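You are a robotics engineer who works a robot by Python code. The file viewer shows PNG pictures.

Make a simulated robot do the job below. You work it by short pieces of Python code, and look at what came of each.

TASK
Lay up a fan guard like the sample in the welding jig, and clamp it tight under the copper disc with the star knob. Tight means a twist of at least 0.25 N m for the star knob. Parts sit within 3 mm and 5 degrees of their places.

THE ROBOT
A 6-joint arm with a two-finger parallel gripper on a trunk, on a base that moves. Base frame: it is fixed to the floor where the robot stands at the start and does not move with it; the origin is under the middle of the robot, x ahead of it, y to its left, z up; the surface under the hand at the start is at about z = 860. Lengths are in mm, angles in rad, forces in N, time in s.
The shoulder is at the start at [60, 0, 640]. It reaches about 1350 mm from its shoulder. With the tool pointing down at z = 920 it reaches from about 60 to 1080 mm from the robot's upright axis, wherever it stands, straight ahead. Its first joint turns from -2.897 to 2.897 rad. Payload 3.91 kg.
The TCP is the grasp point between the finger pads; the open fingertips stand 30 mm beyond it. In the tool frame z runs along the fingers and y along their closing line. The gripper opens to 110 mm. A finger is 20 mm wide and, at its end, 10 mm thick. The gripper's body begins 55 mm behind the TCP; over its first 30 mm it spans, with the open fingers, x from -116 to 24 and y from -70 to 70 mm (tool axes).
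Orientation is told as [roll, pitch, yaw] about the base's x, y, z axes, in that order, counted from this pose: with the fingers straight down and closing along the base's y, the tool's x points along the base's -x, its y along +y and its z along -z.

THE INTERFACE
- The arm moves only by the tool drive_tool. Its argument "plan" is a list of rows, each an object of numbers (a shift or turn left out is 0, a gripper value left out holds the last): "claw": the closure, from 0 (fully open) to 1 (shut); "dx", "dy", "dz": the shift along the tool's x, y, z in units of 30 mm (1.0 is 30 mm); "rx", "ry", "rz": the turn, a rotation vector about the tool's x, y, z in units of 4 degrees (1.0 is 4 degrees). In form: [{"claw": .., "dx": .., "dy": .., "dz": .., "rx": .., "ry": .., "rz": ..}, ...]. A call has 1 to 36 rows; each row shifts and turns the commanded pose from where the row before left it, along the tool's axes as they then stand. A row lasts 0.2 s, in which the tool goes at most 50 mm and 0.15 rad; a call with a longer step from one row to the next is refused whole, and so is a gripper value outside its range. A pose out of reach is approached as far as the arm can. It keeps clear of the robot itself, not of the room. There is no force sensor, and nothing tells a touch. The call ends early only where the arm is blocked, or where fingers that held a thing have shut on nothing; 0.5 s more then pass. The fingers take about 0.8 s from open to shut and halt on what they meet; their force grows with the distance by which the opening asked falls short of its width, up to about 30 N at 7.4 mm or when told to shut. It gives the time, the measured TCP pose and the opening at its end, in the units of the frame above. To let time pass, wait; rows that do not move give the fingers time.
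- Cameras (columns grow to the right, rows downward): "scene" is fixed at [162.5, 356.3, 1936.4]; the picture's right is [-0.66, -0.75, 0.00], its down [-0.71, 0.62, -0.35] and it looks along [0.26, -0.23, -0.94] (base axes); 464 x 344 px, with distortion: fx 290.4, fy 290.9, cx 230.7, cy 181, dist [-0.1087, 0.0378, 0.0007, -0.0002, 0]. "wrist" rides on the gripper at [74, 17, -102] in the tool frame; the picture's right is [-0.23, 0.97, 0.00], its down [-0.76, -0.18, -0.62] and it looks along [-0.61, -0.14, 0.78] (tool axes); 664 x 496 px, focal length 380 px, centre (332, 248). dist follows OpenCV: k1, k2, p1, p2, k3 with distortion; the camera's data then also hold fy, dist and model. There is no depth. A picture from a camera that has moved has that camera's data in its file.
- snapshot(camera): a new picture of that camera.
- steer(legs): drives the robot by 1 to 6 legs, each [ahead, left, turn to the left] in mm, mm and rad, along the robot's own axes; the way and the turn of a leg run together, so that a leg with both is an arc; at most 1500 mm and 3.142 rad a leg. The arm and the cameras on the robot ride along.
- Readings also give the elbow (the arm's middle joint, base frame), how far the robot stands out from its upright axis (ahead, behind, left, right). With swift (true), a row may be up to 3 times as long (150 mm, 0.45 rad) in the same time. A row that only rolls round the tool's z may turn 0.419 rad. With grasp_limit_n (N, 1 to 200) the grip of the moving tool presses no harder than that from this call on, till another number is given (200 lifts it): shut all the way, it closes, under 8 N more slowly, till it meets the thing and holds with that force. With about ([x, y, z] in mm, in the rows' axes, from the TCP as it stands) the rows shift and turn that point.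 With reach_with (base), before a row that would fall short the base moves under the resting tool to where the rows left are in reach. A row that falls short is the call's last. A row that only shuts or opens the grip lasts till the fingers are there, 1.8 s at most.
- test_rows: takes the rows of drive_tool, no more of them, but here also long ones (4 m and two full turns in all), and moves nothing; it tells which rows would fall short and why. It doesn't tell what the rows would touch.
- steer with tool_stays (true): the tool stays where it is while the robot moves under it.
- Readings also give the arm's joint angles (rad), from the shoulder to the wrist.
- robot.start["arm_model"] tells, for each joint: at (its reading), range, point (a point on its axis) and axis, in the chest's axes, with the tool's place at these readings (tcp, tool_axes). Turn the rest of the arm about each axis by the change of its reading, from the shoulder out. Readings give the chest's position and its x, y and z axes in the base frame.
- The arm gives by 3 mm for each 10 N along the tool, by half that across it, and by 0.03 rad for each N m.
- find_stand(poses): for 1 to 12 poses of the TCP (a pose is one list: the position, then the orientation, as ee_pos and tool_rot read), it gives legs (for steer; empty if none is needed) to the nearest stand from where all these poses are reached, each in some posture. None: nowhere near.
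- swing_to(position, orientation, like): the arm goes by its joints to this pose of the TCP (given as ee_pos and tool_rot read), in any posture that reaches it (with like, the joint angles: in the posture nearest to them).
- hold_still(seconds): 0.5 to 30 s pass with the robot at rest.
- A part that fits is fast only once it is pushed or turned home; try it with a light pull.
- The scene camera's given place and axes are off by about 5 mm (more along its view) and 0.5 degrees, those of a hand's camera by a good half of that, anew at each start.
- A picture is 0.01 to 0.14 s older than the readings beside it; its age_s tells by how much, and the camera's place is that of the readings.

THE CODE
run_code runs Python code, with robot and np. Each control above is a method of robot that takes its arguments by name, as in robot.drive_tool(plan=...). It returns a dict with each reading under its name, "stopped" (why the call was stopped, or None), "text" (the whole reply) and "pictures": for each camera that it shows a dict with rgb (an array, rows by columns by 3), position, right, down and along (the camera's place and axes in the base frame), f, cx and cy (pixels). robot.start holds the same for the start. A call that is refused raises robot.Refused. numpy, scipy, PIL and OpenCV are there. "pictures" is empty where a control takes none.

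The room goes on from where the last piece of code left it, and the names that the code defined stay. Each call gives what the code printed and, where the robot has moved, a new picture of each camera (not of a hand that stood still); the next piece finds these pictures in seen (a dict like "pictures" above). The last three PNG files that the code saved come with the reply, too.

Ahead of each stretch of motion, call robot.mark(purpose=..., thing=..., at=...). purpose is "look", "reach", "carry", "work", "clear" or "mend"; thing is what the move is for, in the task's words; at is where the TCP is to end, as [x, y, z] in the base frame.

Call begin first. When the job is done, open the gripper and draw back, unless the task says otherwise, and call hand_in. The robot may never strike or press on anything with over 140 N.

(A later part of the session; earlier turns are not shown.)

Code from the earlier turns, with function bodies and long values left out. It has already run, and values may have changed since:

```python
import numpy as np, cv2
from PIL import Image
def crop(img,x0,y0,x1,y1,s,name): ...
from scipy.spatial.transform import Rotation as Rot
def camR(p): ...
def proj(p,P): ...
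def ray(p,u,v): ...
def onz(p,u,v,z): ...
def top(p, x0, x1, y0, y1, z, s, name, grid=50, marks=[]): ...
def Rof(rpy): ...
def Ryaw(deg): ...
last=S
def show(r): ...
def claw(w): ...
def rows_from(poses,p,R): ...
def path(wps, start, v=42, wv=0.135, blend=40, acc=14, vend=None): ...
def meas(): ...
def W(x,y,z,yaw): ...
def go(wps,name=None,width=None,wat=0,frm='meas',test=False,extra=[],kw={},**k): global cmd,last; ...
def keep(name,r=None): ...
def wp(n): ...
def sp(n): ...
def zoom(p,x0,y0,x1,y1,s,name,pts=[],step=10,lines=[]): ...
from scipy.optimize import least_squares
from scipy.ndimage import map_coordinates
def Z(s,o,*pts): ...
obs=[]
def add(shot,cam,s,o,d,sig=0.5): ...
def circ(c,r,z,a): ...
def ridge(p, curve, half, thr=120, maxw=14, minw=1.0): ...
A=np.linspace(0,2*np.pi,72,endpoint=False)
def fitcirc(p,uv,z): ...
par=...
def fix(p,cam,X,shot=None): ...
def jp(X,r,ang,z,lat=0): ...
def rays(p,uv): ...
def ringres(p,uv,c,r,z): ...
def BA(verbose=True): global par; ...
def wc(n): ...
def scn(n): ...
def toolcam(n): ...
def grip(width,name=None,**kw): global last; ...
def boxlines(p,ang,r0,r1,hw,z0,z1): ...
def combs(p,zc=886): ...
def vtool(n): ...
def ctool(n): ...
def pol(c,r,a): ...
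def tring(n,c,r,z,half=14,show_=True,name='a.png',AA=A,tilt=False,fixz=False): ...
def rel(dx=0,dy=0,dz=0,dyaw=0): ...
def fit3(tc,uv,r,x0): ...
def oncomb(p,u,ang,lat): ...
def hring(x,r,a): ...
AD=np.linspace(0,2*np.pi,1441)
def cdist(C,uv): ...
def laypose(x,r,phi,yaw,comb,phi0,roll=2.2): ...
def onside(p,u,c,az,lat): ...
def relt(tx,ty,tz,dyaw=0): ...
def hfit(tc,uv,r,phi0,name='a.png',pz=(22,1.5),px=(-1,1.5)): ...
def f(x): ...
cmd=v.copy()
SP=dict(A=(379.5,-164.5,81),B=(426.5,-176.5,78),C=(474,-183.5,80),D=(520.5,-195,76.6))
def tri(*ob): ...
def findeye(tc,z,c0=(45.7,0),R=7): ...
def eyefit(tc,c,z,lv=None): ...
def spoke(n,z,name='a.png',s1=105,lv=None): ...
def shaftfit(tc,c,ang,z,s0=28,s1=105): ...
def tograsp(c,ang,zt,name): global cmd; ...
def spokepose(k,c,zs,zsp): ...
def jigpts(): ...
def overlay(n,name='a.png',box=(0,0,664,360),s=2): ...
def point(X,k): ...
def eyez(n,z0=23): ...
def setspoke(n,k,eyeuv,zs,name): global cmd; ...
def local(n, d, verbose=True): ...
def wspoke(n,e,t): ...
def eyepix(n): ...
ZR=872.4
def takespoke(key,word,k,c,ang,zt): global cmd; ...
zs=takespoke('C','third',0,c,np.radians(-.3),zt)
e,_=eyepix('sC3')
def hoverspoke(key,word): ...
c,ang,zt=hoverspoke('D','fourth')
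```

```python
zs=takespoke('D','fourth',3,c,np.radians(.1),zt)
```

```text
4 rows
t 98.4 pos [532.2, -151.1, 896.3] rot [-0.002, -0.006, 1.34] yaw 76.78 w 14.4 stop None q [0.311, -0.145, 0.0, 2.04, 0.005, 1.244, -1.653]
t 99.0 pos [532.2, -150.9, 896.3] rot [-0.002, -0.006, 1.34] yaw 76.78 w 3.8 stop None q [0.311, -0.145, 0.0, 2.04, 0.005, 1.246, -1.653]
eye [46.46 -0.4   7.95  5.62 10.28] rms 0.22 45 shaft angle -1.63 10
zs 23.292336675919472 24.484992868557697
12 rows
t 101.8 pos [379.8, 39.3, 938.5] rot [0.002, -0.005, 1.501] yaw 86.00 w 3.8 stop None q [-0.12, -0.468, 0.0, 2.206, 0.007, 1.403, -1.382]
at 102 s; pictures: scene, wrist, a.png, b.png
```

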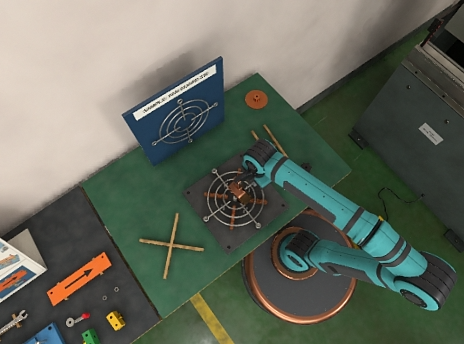

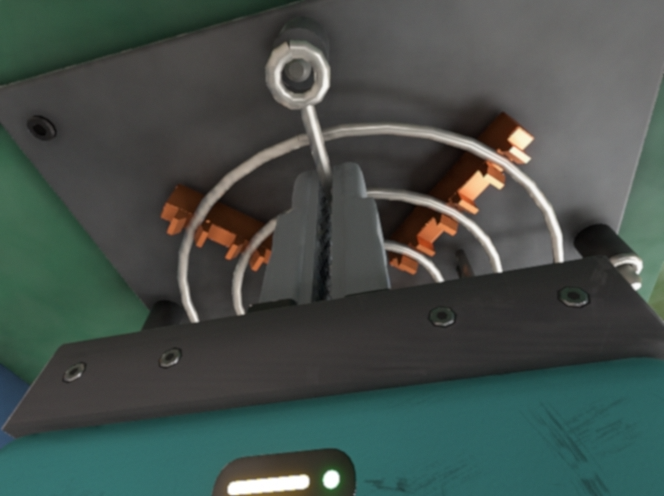

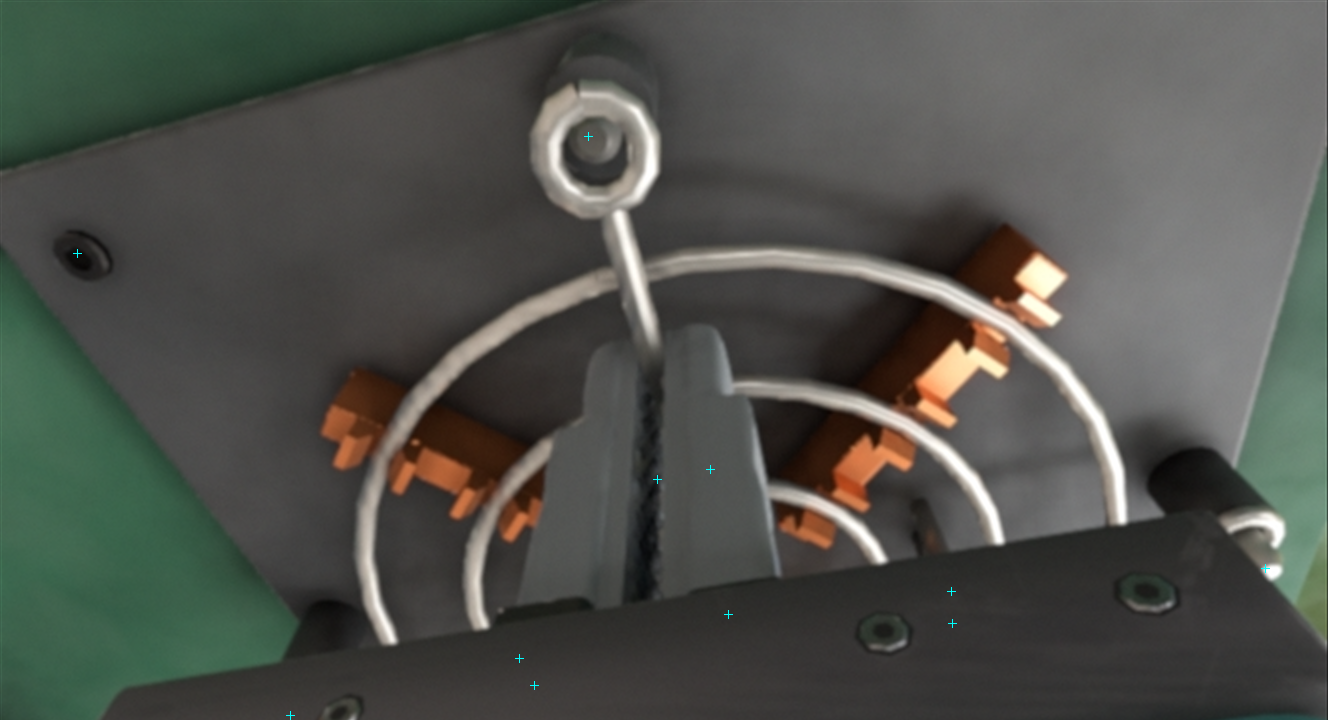

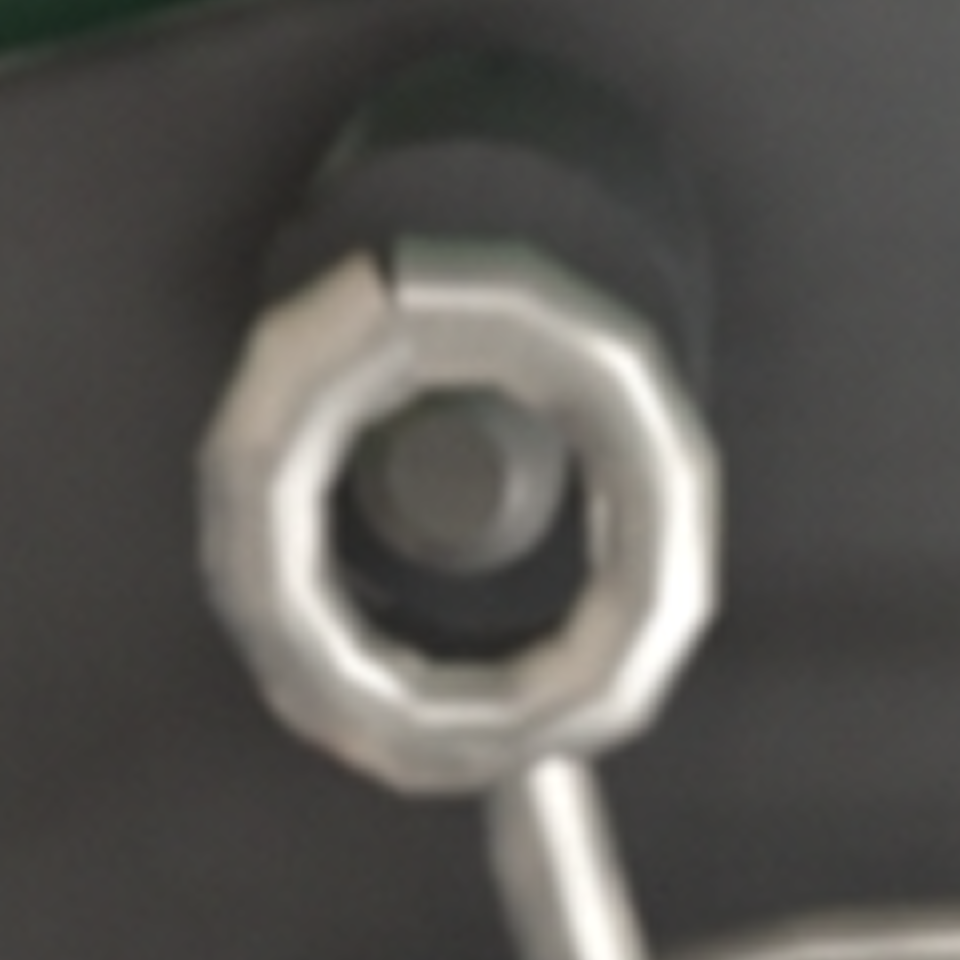

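```python
local('hD',{('post',3):Z(8,(240,10),(447,480))[0],('screw',3):(39.5,128),('comb',225,1,1):(519,125.5),('comb',225,-1,1):(534,138),('comb',-45,-1,1):(166,203),('comb',-45,1,1):(160,215.5),('post',2):(635,286)})
BA(False); print({k:par[k].round(4) for k in('wt','wr','jig','post','seat','stud','collar','rz','fg','pt_hub')})
e,_=eyepix('sD3'); print(e,zs)
r=setspoke('hD',3,e,zs+.5,'hD2')
zoom(wp('hD2'),240,10,360,130,8,'b.png')
# the disc, from pictures already taken
def orange(p):
    im=np.asarray(p['rgb']).astype(float); return im[...,0]-im[...,1]
def rim(p,c,z,r0=40,r1=62,AA=A):
    g=orange(p); s=np.arange(r0,r1,.1); out=[]
    for a in AA:
        uv=proj(p,np.c_[c[0]+s*np.cos(a),c[1]+s*np.sin(a),np.full(len(s),z)])
        if uv.min()<0 or uv[:,0].max()>g.shape[1]-1: continue
        pr=map_coordinates(g,[uv[:,1],uv[:,0]],order=1)
        if pr[0]<50 or pr[-1]>10: continue
        k=np.where(pr<(pr[0]+pr[-1])/2)[0][0]; out.append(uv[k])
    return np.array(out)
for z in (862,865,868):
    print(z,[(fitcirc(p,rim(p,(672,-250),865),z)[0]).round(1) for p in (wc('start'),scn('start'),wc('sD'))])
```

```text
hD [379.63  39.88 938.05   0.13  -0.36  85.92] res [ 0.2 -0.3  0.5  0.6 -0.8  0.2  0.8 -0.3 -0.4 -1.3 -0.2  1.5 -0.3  0.1  0.4 -0.5 -0.8  0.   0.6 -0.2]
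{'wt': array([ 2.2999,  1.0763, -3.8173]), 'wr': array([-0.0034,  0.011 , -0.0002]), 'jig': array([387.2834, 127.1371,  -4.1287]), 'post': array([134.6311, 907.9471]), 'seat': array([892.5521]), 'stud': array([942.4064]), 'collar': array([895.231]), 'rz': array([876.2311]), 'fg': array([-0.1699,  0.6858,  0.4828]), 'pt_hub': array([ 672.9481, -251.617 ,  885.083 ])}
[298.2622993   76.50347492] 24.087440804344954
from [379.56  39.97 938.18   0.14  -0.34  85.93] to [380.44  39.1  919.44   0.     0.    85.87]
5 rows
t 103.1 pos [379.4, 38.2, 919.9] rot [-0.005, 0.001, 1.503] yaw 86.12 w 3.8 stop None q [-0.12, -0.466, 0.0, 2.238, 0.0, 1.363, -1.382]
862 [array([ 674. , -252. ,   51.4]), array([ 673. , -252.2,   50.8]), array([ 673.4, -253. ,   52.7])]
865 [array([ 672.5, -252.1,   51. ]), array([ 671.6, -250.6,   50.7]), array([ 670.3, -252.4,   51.8])]
868 [array([ 671.1, -252.2,   50.7]), array([ 670.2, -248.9,   50.6]), array([ 667.1, -251.9,   50.9])]
at 103 s; pictures: scene, wrist, b.png
```

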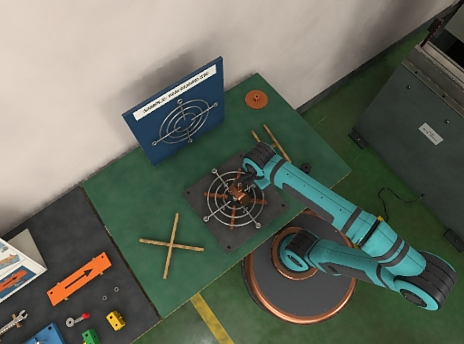

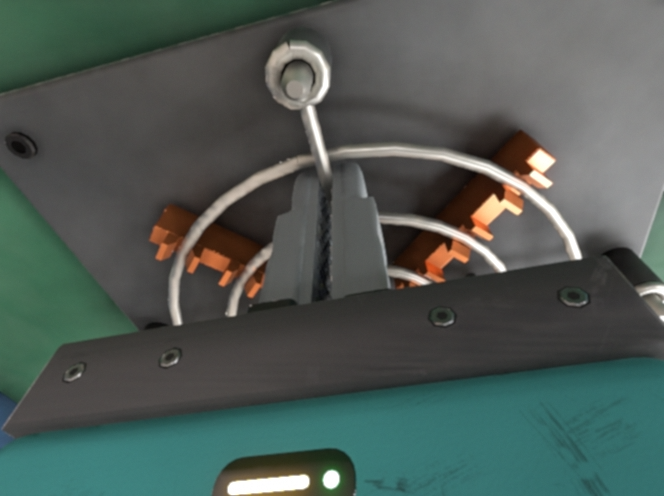

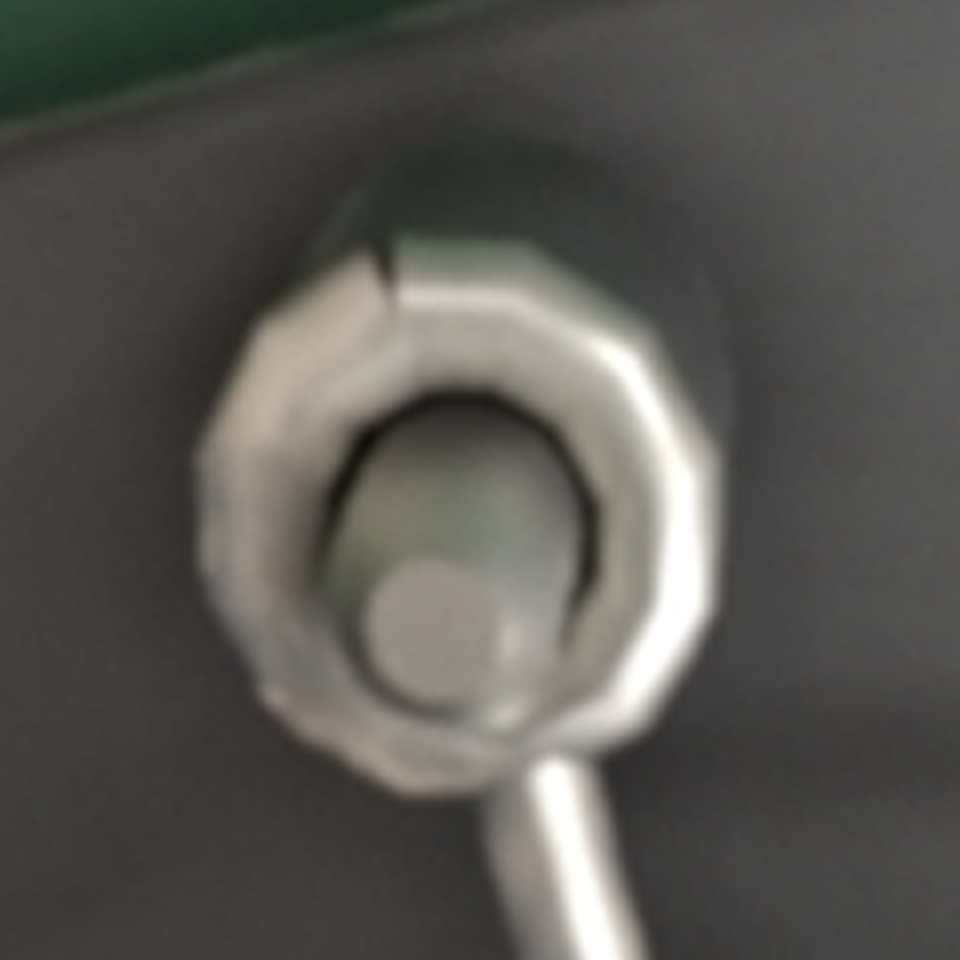

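```python
robot.mark(purpose='clear',thing='fourth spoke',at=[380,39,975])
grip(15,'hD3')
zoom(wp('hD3'),140,0,560,330,2.5,'c.png')
print('board corner',onz(wc('start'),528,135,861),onz(scn('start'),*Z(4.5,(109.5,49.5),(515,315))[0],861),onz(scn('start'),*Z(4.5,(109.5,49.5),(197,524))[0],861))
for z in (1150,1200,1250): print('top',onz(scn('start'),*Z(4.5,(109.5,49.5),(506,38))[0],z))
print('table far corner',onz(wc('start'),331,234,861),'wall foot',onz(wc('start'),150,116,0),onz(wc('start'),290,94,0))
```

```text
t 103.9 pos [379.4, 38.1, 920.3] rot [-0.005, 0.001, 1.503] yaw 86.12 w 14.4 stop None q [-0.12, -0.466, 0.0, 2.238, 0.0, 1.365, -1.382]
board corner [686.11475005 -75.86876575 861.        ] [686.01557051 -75.21276787 861.        ] [710.91061696 282.5958127  861.        ]
top [ 741.79651229 -120.05742259 1150.        ]
top [ 705.1527073   -90.08209594 1200.        ]
top [ 668.5089023   -60.10676929 1250.        ]
table far corner [ 781.81866212 -360.65062815  861.        ] wall foot [  744.50001254 -1019.42398732     0.        ] [ 787.6244661  -515.01023818    0.        ]
at 104 s; pictures: scene, wrist, c.png
```

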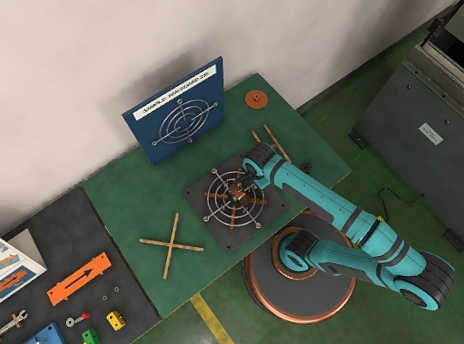

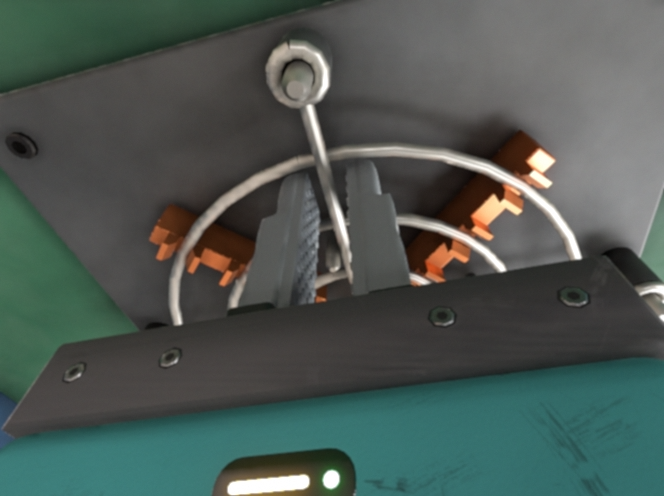

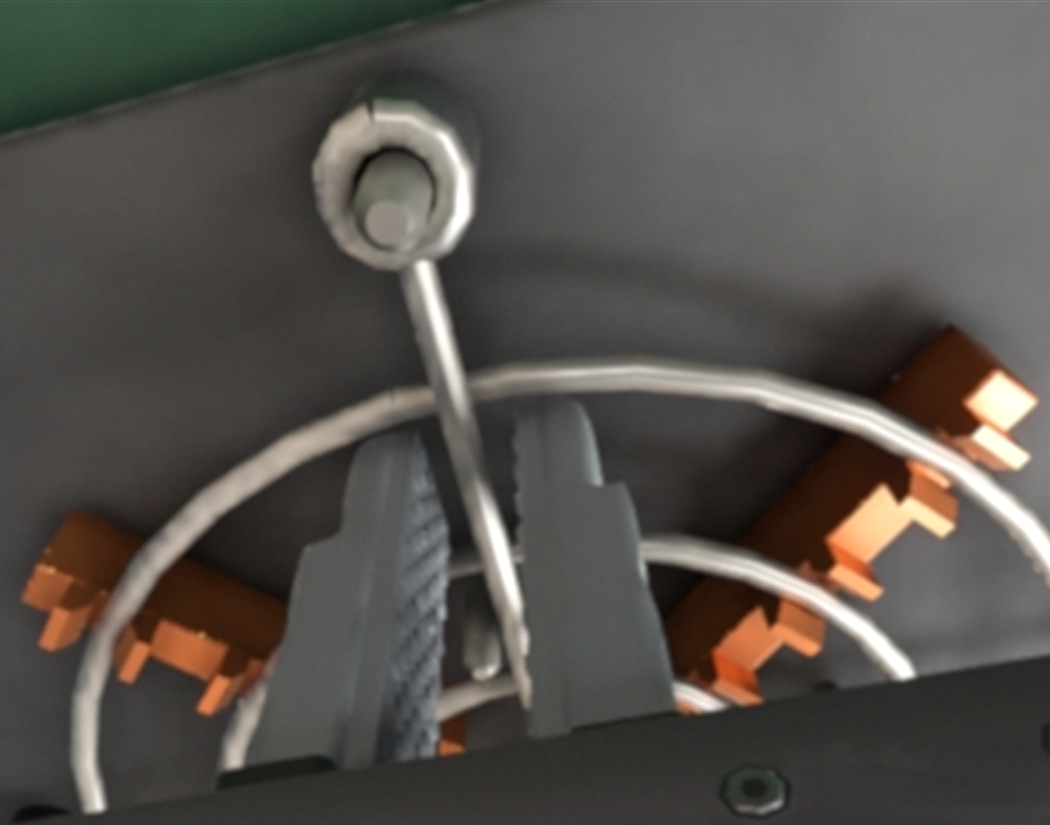

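```python
robot.mark(purpose='reach',thing='copper disc',at=[672,-252,898])
r=go([W(cmd[0],cmd[1],972,86),W(545,-240,975,86),W(672,-252,968,86),W(672,-252,932,86)],'d1',frm='cmd',width=46,wat=.3,blend=45,vend=9)
zoom(wp('d1'),170,10,500,290,3.5,'a.png')
zoom(sp('d1'),180,140,290,250,8,'b.png')
```

```text
16 rows
t 108.1 pos [672.2, -252.5, 934.9] rot [0.0, 0.002, 1.507] yaw 86.34 w 45.6 stop None q [0.391, 0.119, 0.0, 1.684, -0.002, 1.335, -1.894]
at 108 s; pictures: scene, wrist, a.png, b.png
```

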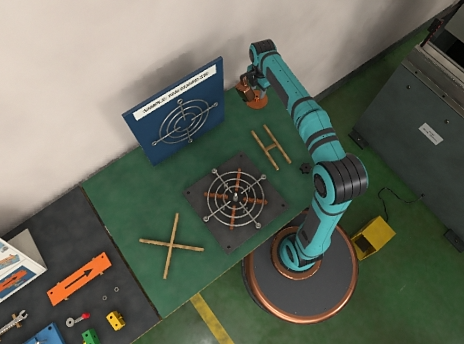

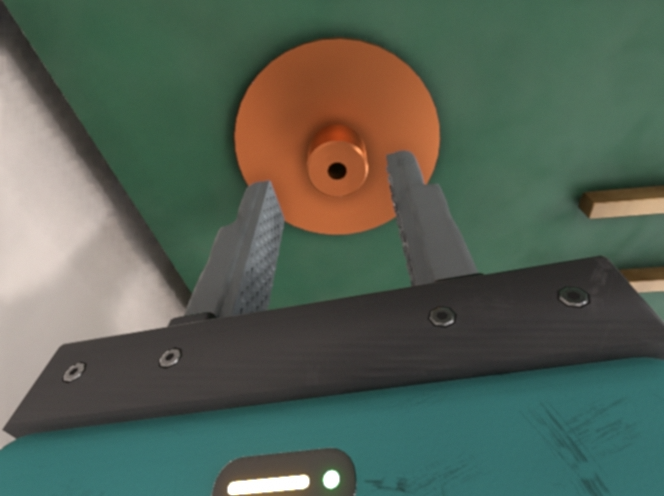

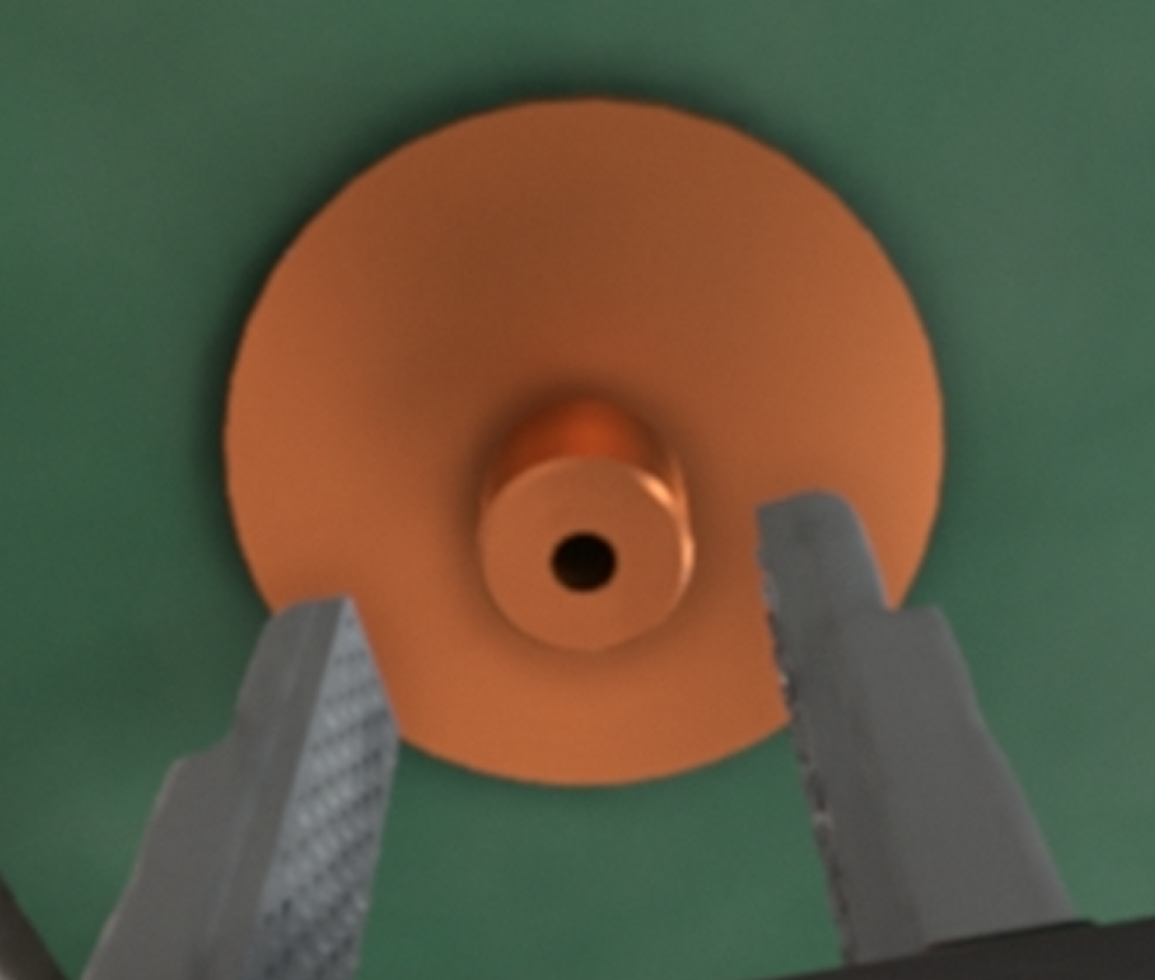

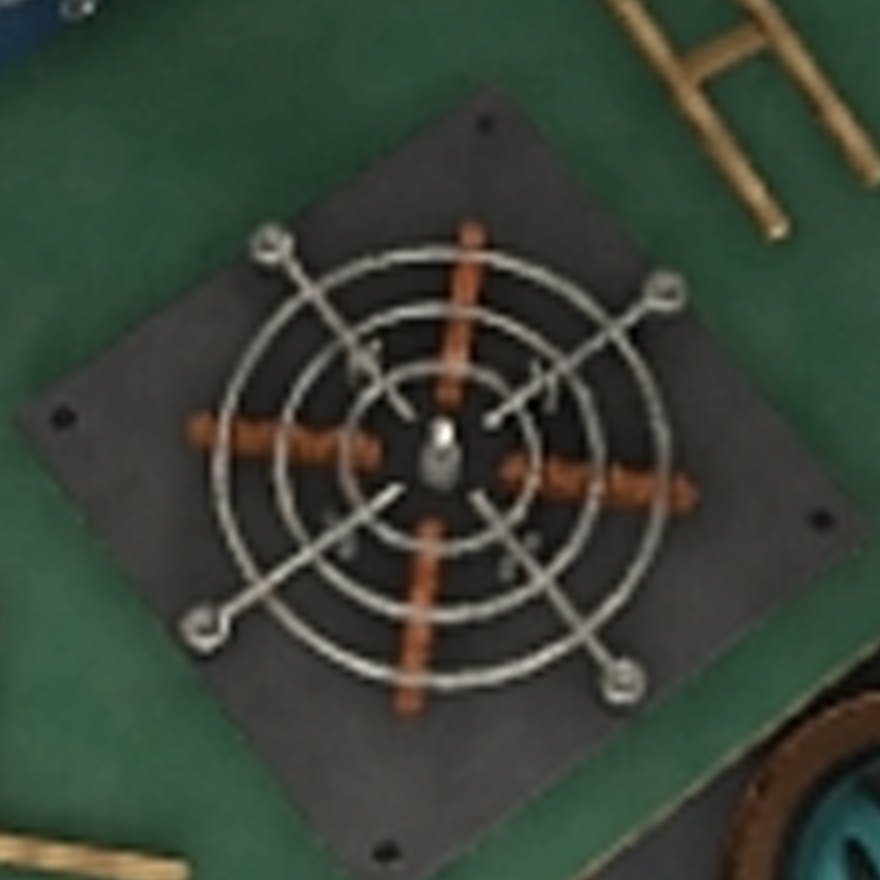

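```python
def rim(p,c,z,r0=42,r1=58,AA=A):
    im=np.asarray(p['rgb']).astype(float); g=im[...,0]; o=orange(p); s=np.arange(r0,r1,.05); out=[]
    for a in AA:
        uv=proj(p,np.c_[c[0]+s*np.cos(a),c[1]+s*np.sin(a),np.full(len(s),z)])
        if uv.min()<0 or uv[:,0].max()>g.shape[1]-1: continue
        po=map_coordinates(o,[uv[:,1],uv[:,0]],order=1); pr=map_coordinates(g,[uv[:,1],uv[:,0]],order=1)
        if po[0]<40 or po[-1]>-8: continue
        k0=np.where(po<(po[0]+po[-1])/2)[0][0]; a0=max(k0-40,0); a1=min(k0+40,len(s)-1)
        if po[a1]>-4: continue
        k=a0+np.where(pr[a0:]<=(pr[a0]+pr[a1])/2)[0][0]; out.append(uv[k])
    return np.array(out)
def hole(p,u0,R=16):
    g=np.asarray(p['rgb']).astype(float)[...,0]; s=np.arange(0,R,.05); out=[]
    for a in A:
        uv=np.array(u0)+s[:,None]*[np.cos(a),np.sin(a)]; pr=map_coordinates(g,[uv[:,1],uv[:,0]],order=1)
        out.append(uv[np.where(pr>(pr[:len(s)//3].mean()+pr[-1])/2)[0][0]])
    return np.array(out)
v=vtool('d1'); print(v.round(2))
tc=toolcam('d1'); ruv=rim(tc,(0,0),70); huv=hole(tc,(337,170.5)); print(len(ruv))
for z in (862,864,866,868): print(z,fitcirc(wc('d1'),ruv,z),[(fitcirc(p,rim(p,(672,-250),865),z)[0]).round(1) for p in (wc('start'),)])
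for z in (882,884,886,888,890): print(z,fitcirc(wc('d1'),huv,z),onz(wc('start'),392.7,162.8,z).round(1))
```

```text
[ 673.64 -252.81  934.1     0.03    0.15   86.15]
57
862 (array([ 672.98250627, -250.12278331,   50.55644721]), np.float64(0.06475086360740752)) [array([ 674.1, -251.9,   51.1])]
864 (array([ 672.72163646, -250.9777981 ,   49.99114625]), np.float64(0.06402633486397002)) [array([ 673.1, -252. ,   50.9])]
866 (array([ 672.46076623, -251.83281356,   49.42584472]), np.float64(0.06330182596659437)) [array([ 672.1, -252.1,   50.7])]
868 (array([ 672.19989557, -252.68782967,   48.86054262]), np.float64(0.06257733664909468)) [array([ 671.2, -252.2,   50.5])]
882 (array([ 672.8560812 , -250.11386632,    4.18220975]), np.float64(0.02579721961525734)) [ 674.  -251.8  882. ]
884 (array([ 672.56393945, -251.07666737,    4.12955744]), np.float64(0.025472436419511194)) [ 673.  -251.9  884. ]
886 (array([ 672.27179768, -252.03946844,    4.07690508]), np.float64(0.025147653255159694)) [ 671.9 -252.   886. ]
888 (array([ 671.9796559 , -253.00226955,    4.02425269]), np.float64(0.024822870120282503)) [ 670.9 -252.1  888. ]
890 (array([ 671.68751411, -253.96507068,    3.97160027]), np.float64(0.024498087014742927)) [ 669.9 -252.2  890. ]
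at 108 s; pictures: none, as the robot has not moved
```

```python
cmd=vtool('d1'); cmd[3:5]=0
r=go([W(672.7,-251,915,86),W(672.7,-251,899,86)],frm='cmd',acc=8,vend=5,blend=8)
grip(0,'d2')
def discfit(n,z0=35):
    tc=toolcam(n); ruv=rim(tc,(0,0),z0); huv=hole(tc,proj(tc,[0,0,z0-20]),R=22)
    def res(x):
        Rr=Rot.from_rotvec([x[3],x[4],0]).as_matrix(); q=dict(tc); q['position']=Rr.T@(tc['position']-x[:3]); q['right'],q['down'],q['along']=camR(tc)@Rr
        return np.r_[ringres(q,ruv,[0,0],50,0),ringres(q,huv,[0,0],x[5],-19.8)]
    s=least_squares(res,[0,0,z0,0,0,4.1],loss='soft_l1',f_scale=.4); x=s.x
    print('disc top centre',x[:3].round(2),'tilt',np.degrees(x[3:5]).round(2),'hole',x[5].round(2),np.std(s.fun).round(2),len(ruv),'hole px',huv.mean(0).round(2))
    zoom(tc,170,10,500,320,3,'a.png',pts=np.vstack([ruv,huv[::6]])); return x
dx=discfit('d2')
zoom(wp('p1'),305,150,365,255,9,'b.png',lines=[proj(wc('p1'),circ(par['jig'],r_,par['stud'][0]-d_,AD[::20])) for r_,d_ in((3,0),(4,2),(4,20))])
```

```text
5 rows
t 109.4 pos [673.1, -250.4, 900.3] rot [0.0, 0.002, 1.507] yaw 86.34 w 45.6 stop None q [0.387, 0.126, 0.0, 1.74, -0.002, 1.272, -1.89]
t 109.9 pos [673.2, -250.6, 900.1] rot [0.0, 0.002, 1.507] yaw 86.34 w 27.4 stop None q [0.387, 0.126, 0.0, 1.738, -0.002, 1.272, -1.892]
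disc top centre [ 0.48 -0.39 35.34] tilt [ 0.28 -0.13] hole 4.22 0.12 54 hole px [332.2  208.94]
at 110 s; pictures: scene, wrist, a.png, b.png
```

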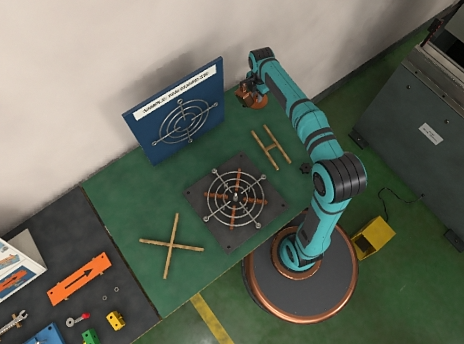

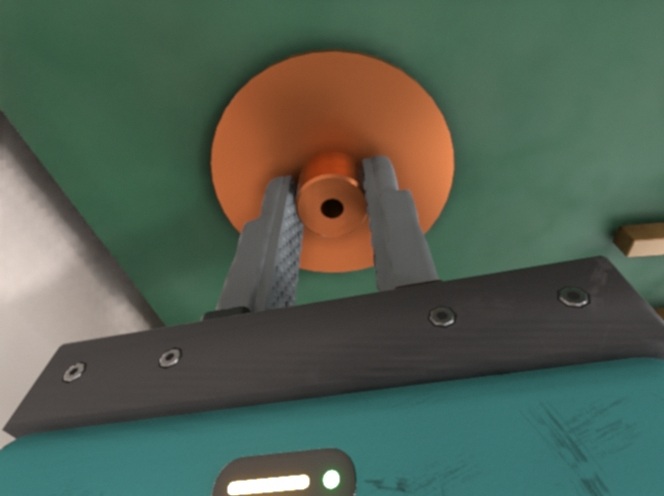

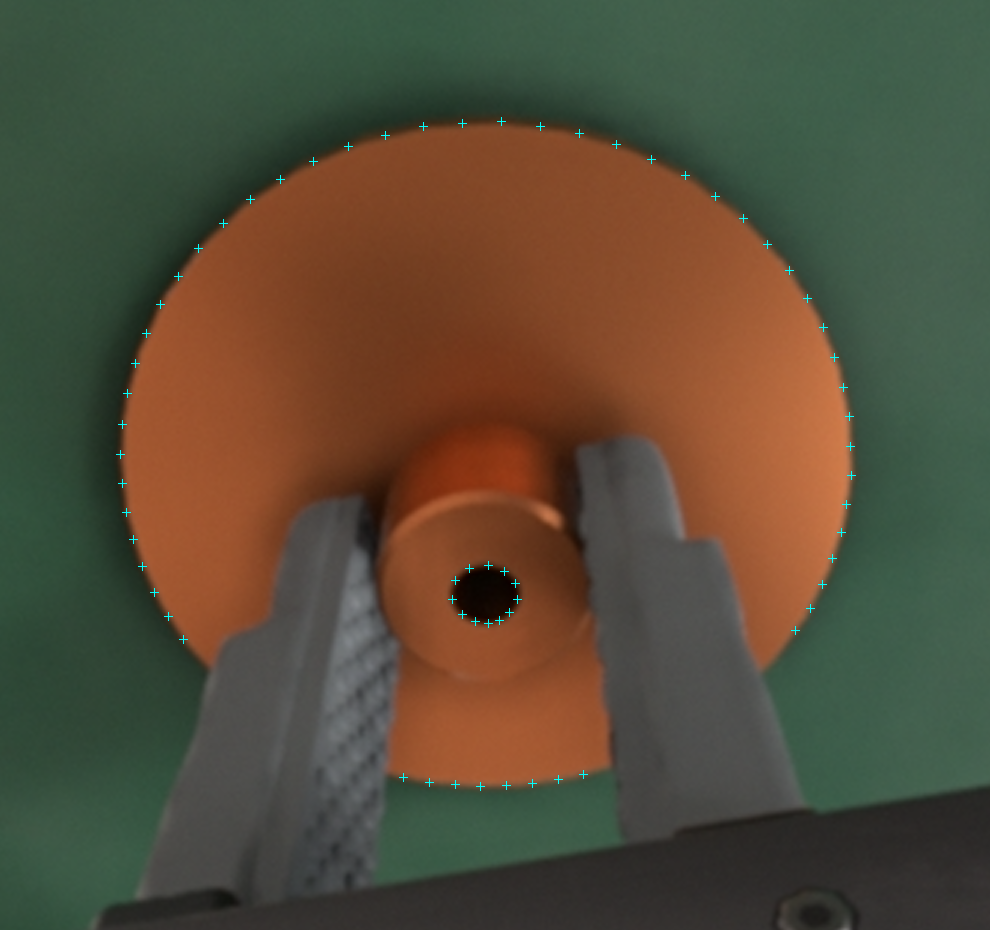

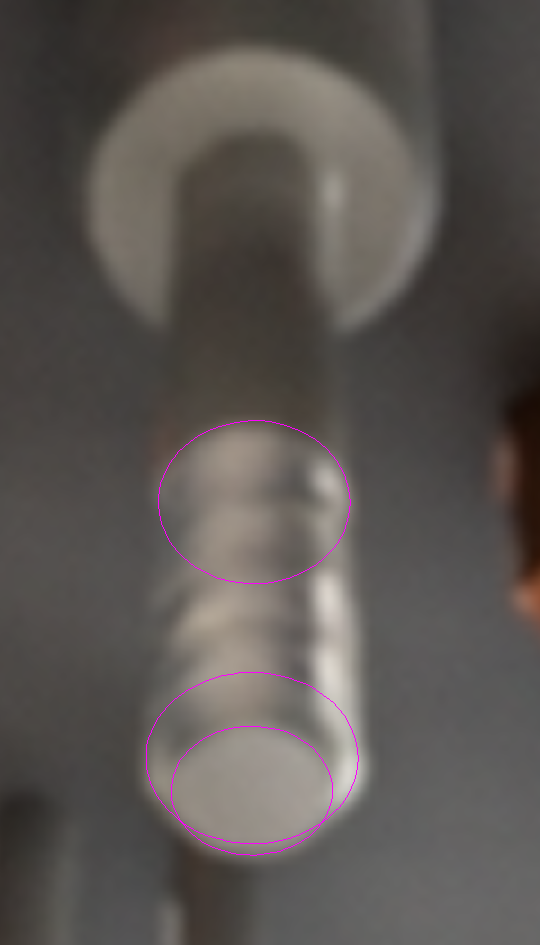

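```python
def overstud(c,z,yaw): return W(*(np.r_[par['jig'][:2],0]-Ryaw(yaw)@np.array([c[0],c[1],0]))[:2],z,yaw)
h=overstud(dx,988,86)
robot.mark(purpose='carry',thing='copper disc',at=[h[0],h[1],936])
r=go([W(cmd[0],cmd[1],965,86),W(545,-235,990,86),W(h[0],h[1],1025,86),h],'d3',frm='cmd',blend=35,v=38,acc=10,vend=6)
dx2=discfit('d3')
overlay('d3','b.png')
```

```text
21 rows
t 115.1 pos [387.2, 129.2, 987.9] rot [-0.001, 0.001, 1.5] yaw 85.94 w 27.5 stop None q [-0.377, -0.419, 0.0, 2.087, -0.003, 1.47, -1.124]
Traceback (most recent call last):
  File "code56", line 10, in discfit
    s=least_squares(res,[0,0,z0,0,0,4.1],loss='soft_l1',f_scale=.4); x=s.x
  File "code56", line 9, in res
    return np.r_[ringres(q,ruv,[0,0],50,0),ringres(q,huv,[0,0],x[5],-19.8)]
                 ~~~~~~~^^^^^^^^^^^^^^^^^^
  File "code8", line 34, in ringres
    R=rays(p,uv); o=p['position']; P=o+R*((z-o[2])/R[:,2])[:,None]
  File "code8", line 31, in rays
    xy=cv2.undistortPoints(np.ascontiguousarray(np.asarray(uv,float)[:,None,:2]),K,d)[:,0]
                                                ~~~~~~~~~~~~~~~~~~~~^^^^^^^^^^^
IndexError: too many indices for array: array is 1-dimensional, but 2 were indexed
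at 115 s; pictures: scene, wrist
```

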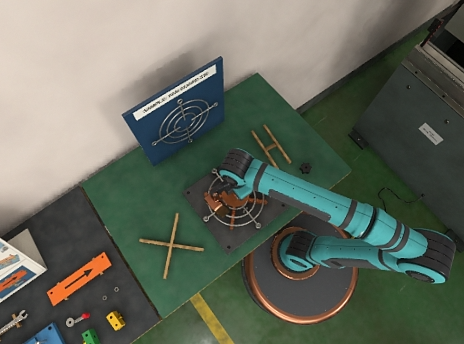

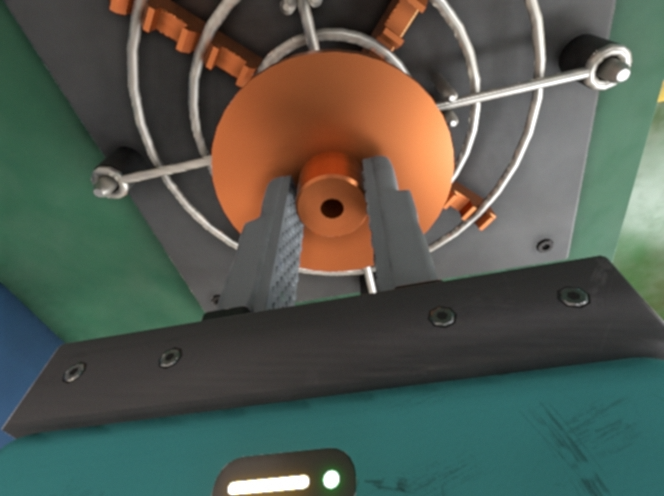

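```python
def tiles(n,keys,name='a.png',R=14,s=10):
    p=wc(n); T=[];org={}
    for k in keys:
        u=np.round(proj(p,point(par,k))); org[k]=u
        M=np.array([[s,0,-(u[0]-R)*s],[0,s,-(u[1]-R)*s]],float)
        im=cv2.warpAffine(np.asarray(p['rgb']).astype(np.uint8),M,(2*R*s+20,2*R*s+20),flags=cv2.INTER_CUBIC)
        cv2.putText(im,str(k),(4,14),0,.45,(255,255,0)); T.append(im)
    while len(T)%4: T.append(np.zeros_like(T[0]))
    Image.fromarray(np.vstack([np.hstack(T[i:i+4]) for i in range(0,len(T),4)])).save(name)
    def back(d): return {k:org[k]-R+(np.array(v)%(2*R*s+20))/s for k,v in d.items()}
    return back
print(hole(toolcam('d3'),(332,209),R=22).mean(0))
keys=[('post',0),('post',2),('pin',2,1),('pin',2,-1),('pin',3,1),('pin',3,-1),('screw',1),('comb',135,1,1),('comb',135,-1,1),('comb',-45,1,1),('comb',225,-1,0),('comb',225,1,0)]
back=tiles('d3',keys)
tc=toolcam('d3'); zoom(tc,170,10,500,320,3,'b.png',pts=rim(toolcam('d2'),(0,0),35))
```

```text
[331.81969211 208.53490945]
at 115 s; pictures: a.png, b.png
```

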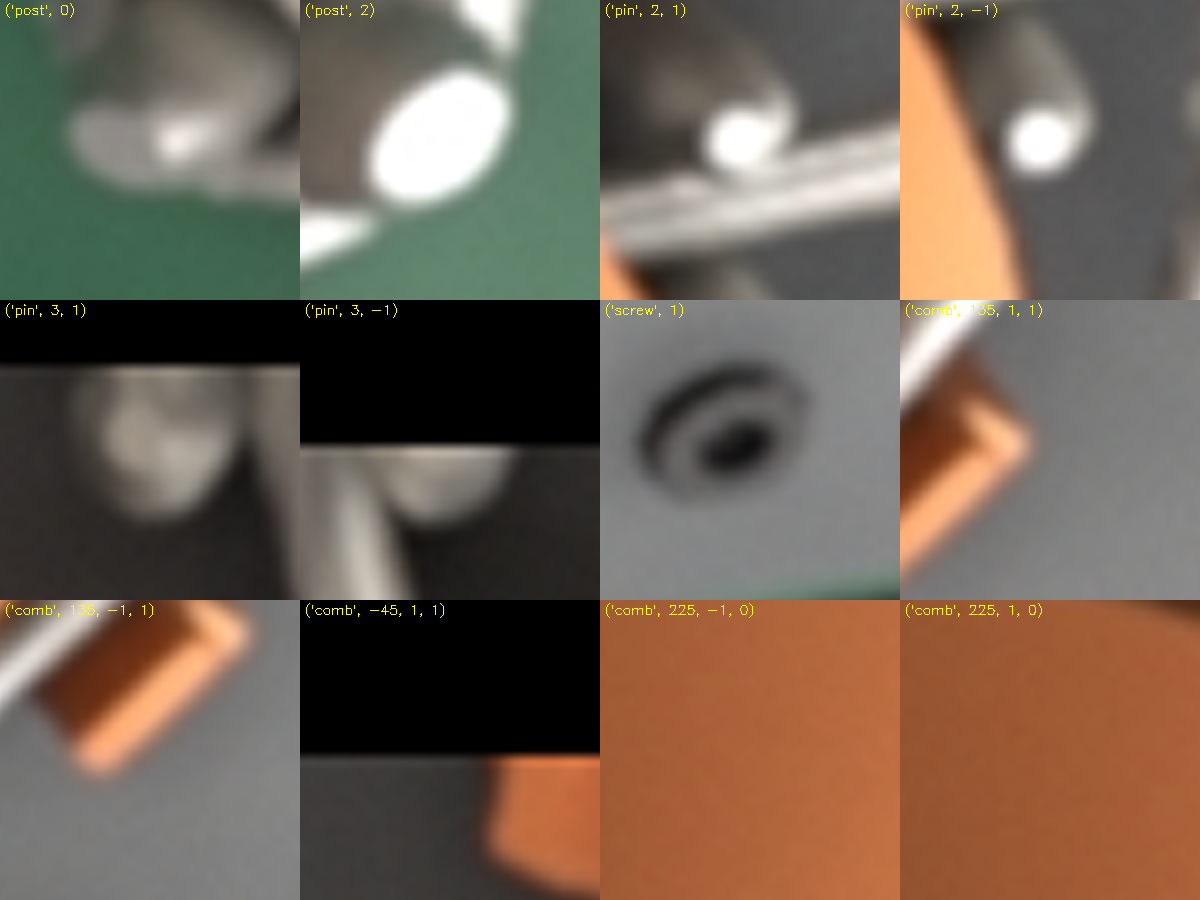

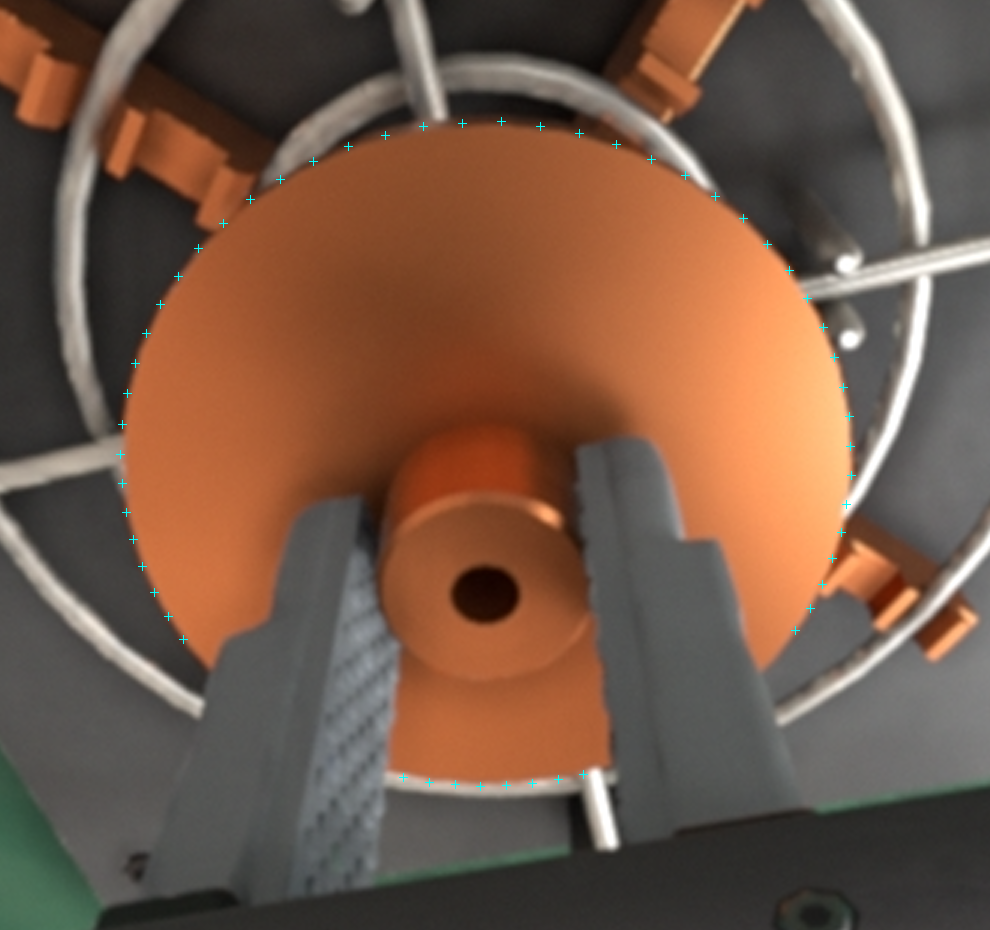

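```python
local('d3',back({('post',0):(130,147),('post',2):(440,138),('pin',2,1):(738,140),('pin',2,-1):(1038,142),('pin',3,1):(137,438),('screw',1):(733,443)}))
def studintool(n):
    v=vtool(n); return Rof(np.radians(v[3:])).T@(point(par,('stud',))-v[:3])
print(studintool('d3').round(2),dx[:3].round(2),cmd.round(2))
for n in ('p1','p2b','p3a','p3c','p3d','j1','j2'):
    print(n,[(proj(wc(n),point(par,('stud',)))-o[3]).round(2) for o in obs if o[0]==n and o[1]=='wrist' and o[2]==('stud',)])
```

```text
d3 [387.16 128.6  986.16  -0.12   0.04  85.95] res [-0.1 -0.6 -0.   0.  -0.1  0.1  0.   0.2 -0.2  0.8  0.8  0.  -0.   0.  -0.2 -0.1 -0.3 -0.8]
[ 1.42 -0.13 43.76] [ 0.48 -0.39 35.34] [386.93 127.64 988.     0.     0.    86.  ]
p1 [array([-0.02,  0.95])]
p2b [array([ 0.38, -0.6 ])]
p3a [array([-0.04, -0.35])]
p3c [array([-0.21,  0.41])]
p3d [array([-0.11, -0.55])]
j1 [array([0.33, 0.16])]
j2 [array([ 0.19, -0.19])]
at 115 s; pictures: none, as the robot has not moved
```

```python
cmd=vtool('d3'); cmd[3:5]=0
r=go([rel(-.3,-1.0,-2),rel(-.3,-1.0,-9.5)],'d4',frm='cmd',v=3,acc=3,vend=3,blend=.5)
print(hole(toolcam('d4'),(332,209),R=22).mean(0), vtool('d4').round(2), cmd.round(2))
back=tiles('d4',keys[:7])
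```

```text
5 rows
t 116.4 pos [386.4, 127.2, 978.1] rot [-0.001, 0.001, 1.502] yaw 86.06 w 27.5 stop None q [-0.375, -0.422, 0.0, 2.105, -0.003, 1.454, -1.126]
[331.81381873 208.5317941 ] [385.8  127.1  977.09  -0.19   0.05  86.03] [386.86 127.6  976.66   0.     0.    85.95]
at 116 s; pictures: scene, wrist, a.png
```

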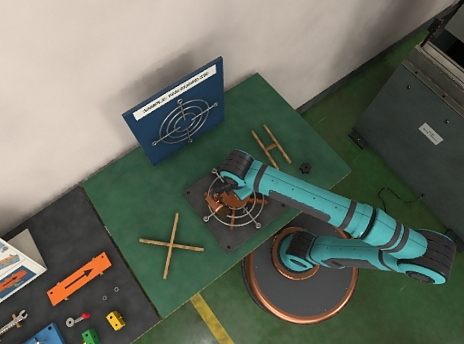

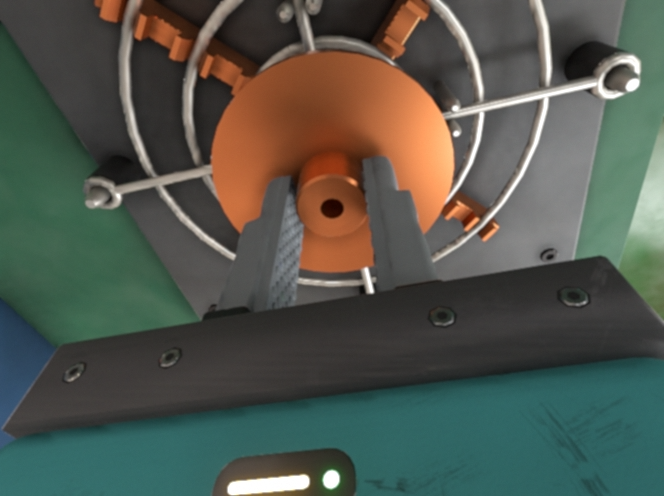

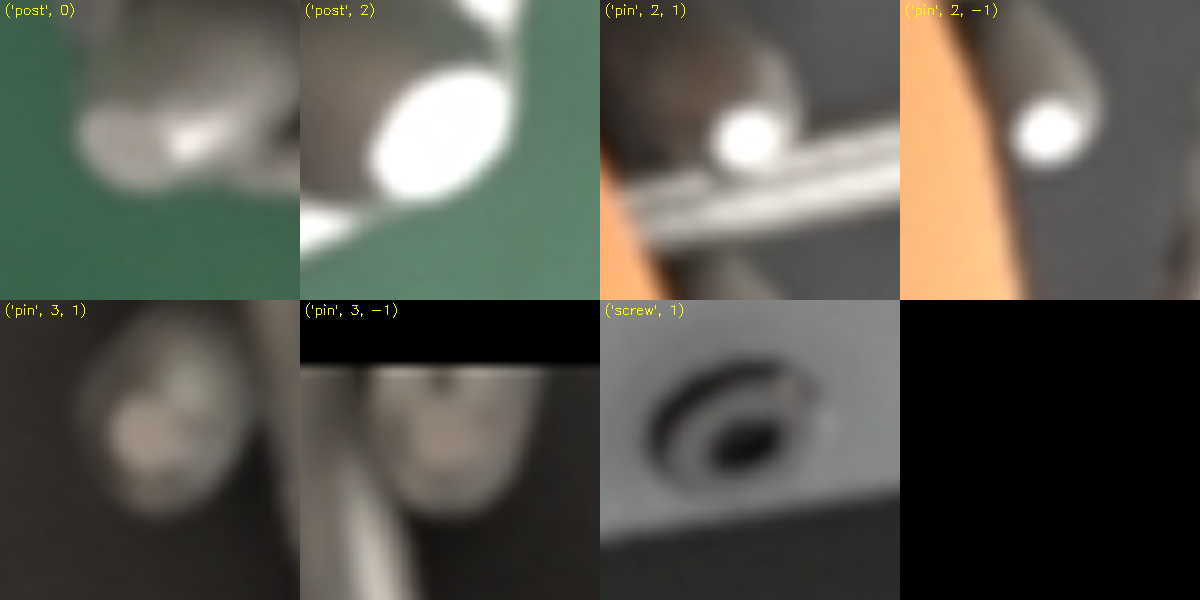

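```python
local('d4',back({('post',0):(138,147),('post',2):(442,136),('pin',2,1):(747,139),('pin',2,-1):(1047,133),('pin',3,1):(146,434),('pin',3,-1):(446,437),('screw',1):(742,438)}))
print(studintool('d4').round(2))
r=go([W(cmd[0],cmd[1],935.6,cmd[5])],'d5',frm='cmd',v=8,acc=4,vend=2.5)
print(vtool('d5').round(2))
zoom(wp('d5'),170,10,500,320,3,'a.png',pts=rim(toolcam('d2'),(0,0),35))
```

```text
d4 [386.22 127.15 977.06  -0.1    0.03  86.  ] res [ 0.1 -0.6  0.1 -0.1 -0.1  0.1 -0.1  0.5 -0.4  0.8 -0.3 -0.1  0.6  0.2  0.5  0.  -0.   0.  -0.4 -0.7]
[-0.07 -1.   34.65]
8 rows
t 118.1 pos [385.5, 128.3, 940.2] rot [0.0, -0.001, 1.5] yaw 85.94 w 27.5 stop None q [-0.375, -0.417, 0.0, 2.173, -0.002, 1.384, -1.127]
[386.44 127.55 939.37  -0.1   -0.03  86.04]
at 118 s; pictures: scene, wrist, a.png
```

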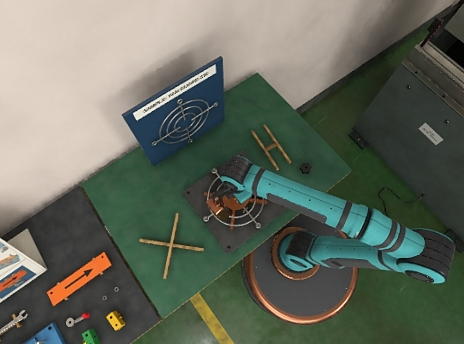

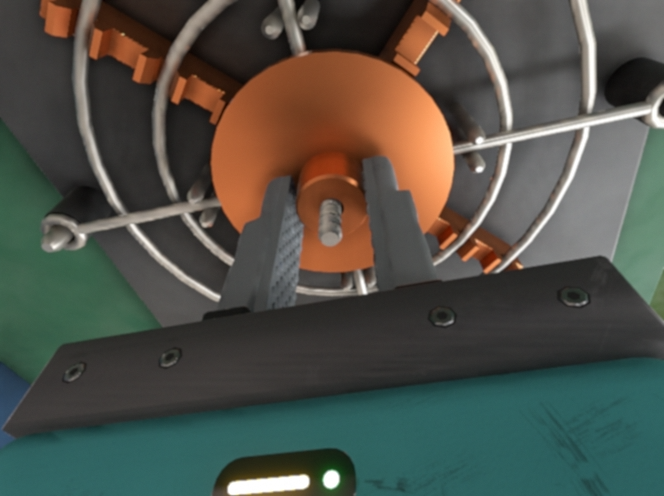

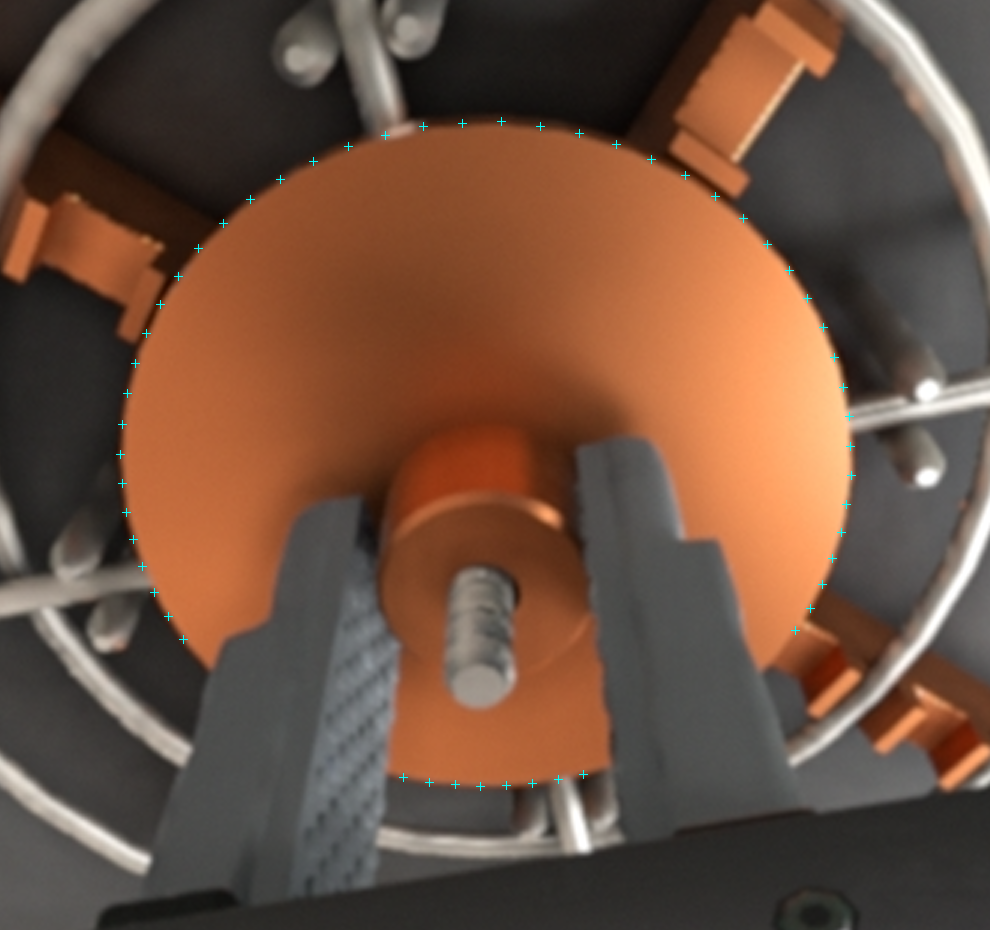

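```python
robot.mark(purpose='clear',thing='copper disc',at=[387,127.5,1000])
grip(44,'d6')
zoom(wp('d6'),170,10,500,320,3,'a.png',pts=rim(toolcam('d2'),(0,0),35))
top(scn('d6'),250,340,-215,-125,880,8,'b.png',grid=10);
zoom(wp('sA3'),480,0,664,60,6,'c.png')
```

```text
t 118.9 pos [385.1, 127.2, 936.2] rot [0.0, 0.001, 1.5] yaw 85.94 w 44.5 stop None q [-0.375, -0.417, 0.0, 2.178, -0.002, 1.379, -1.127]
at 119 s; pictures: scene, wrist, a.png, b.png, c.png
```

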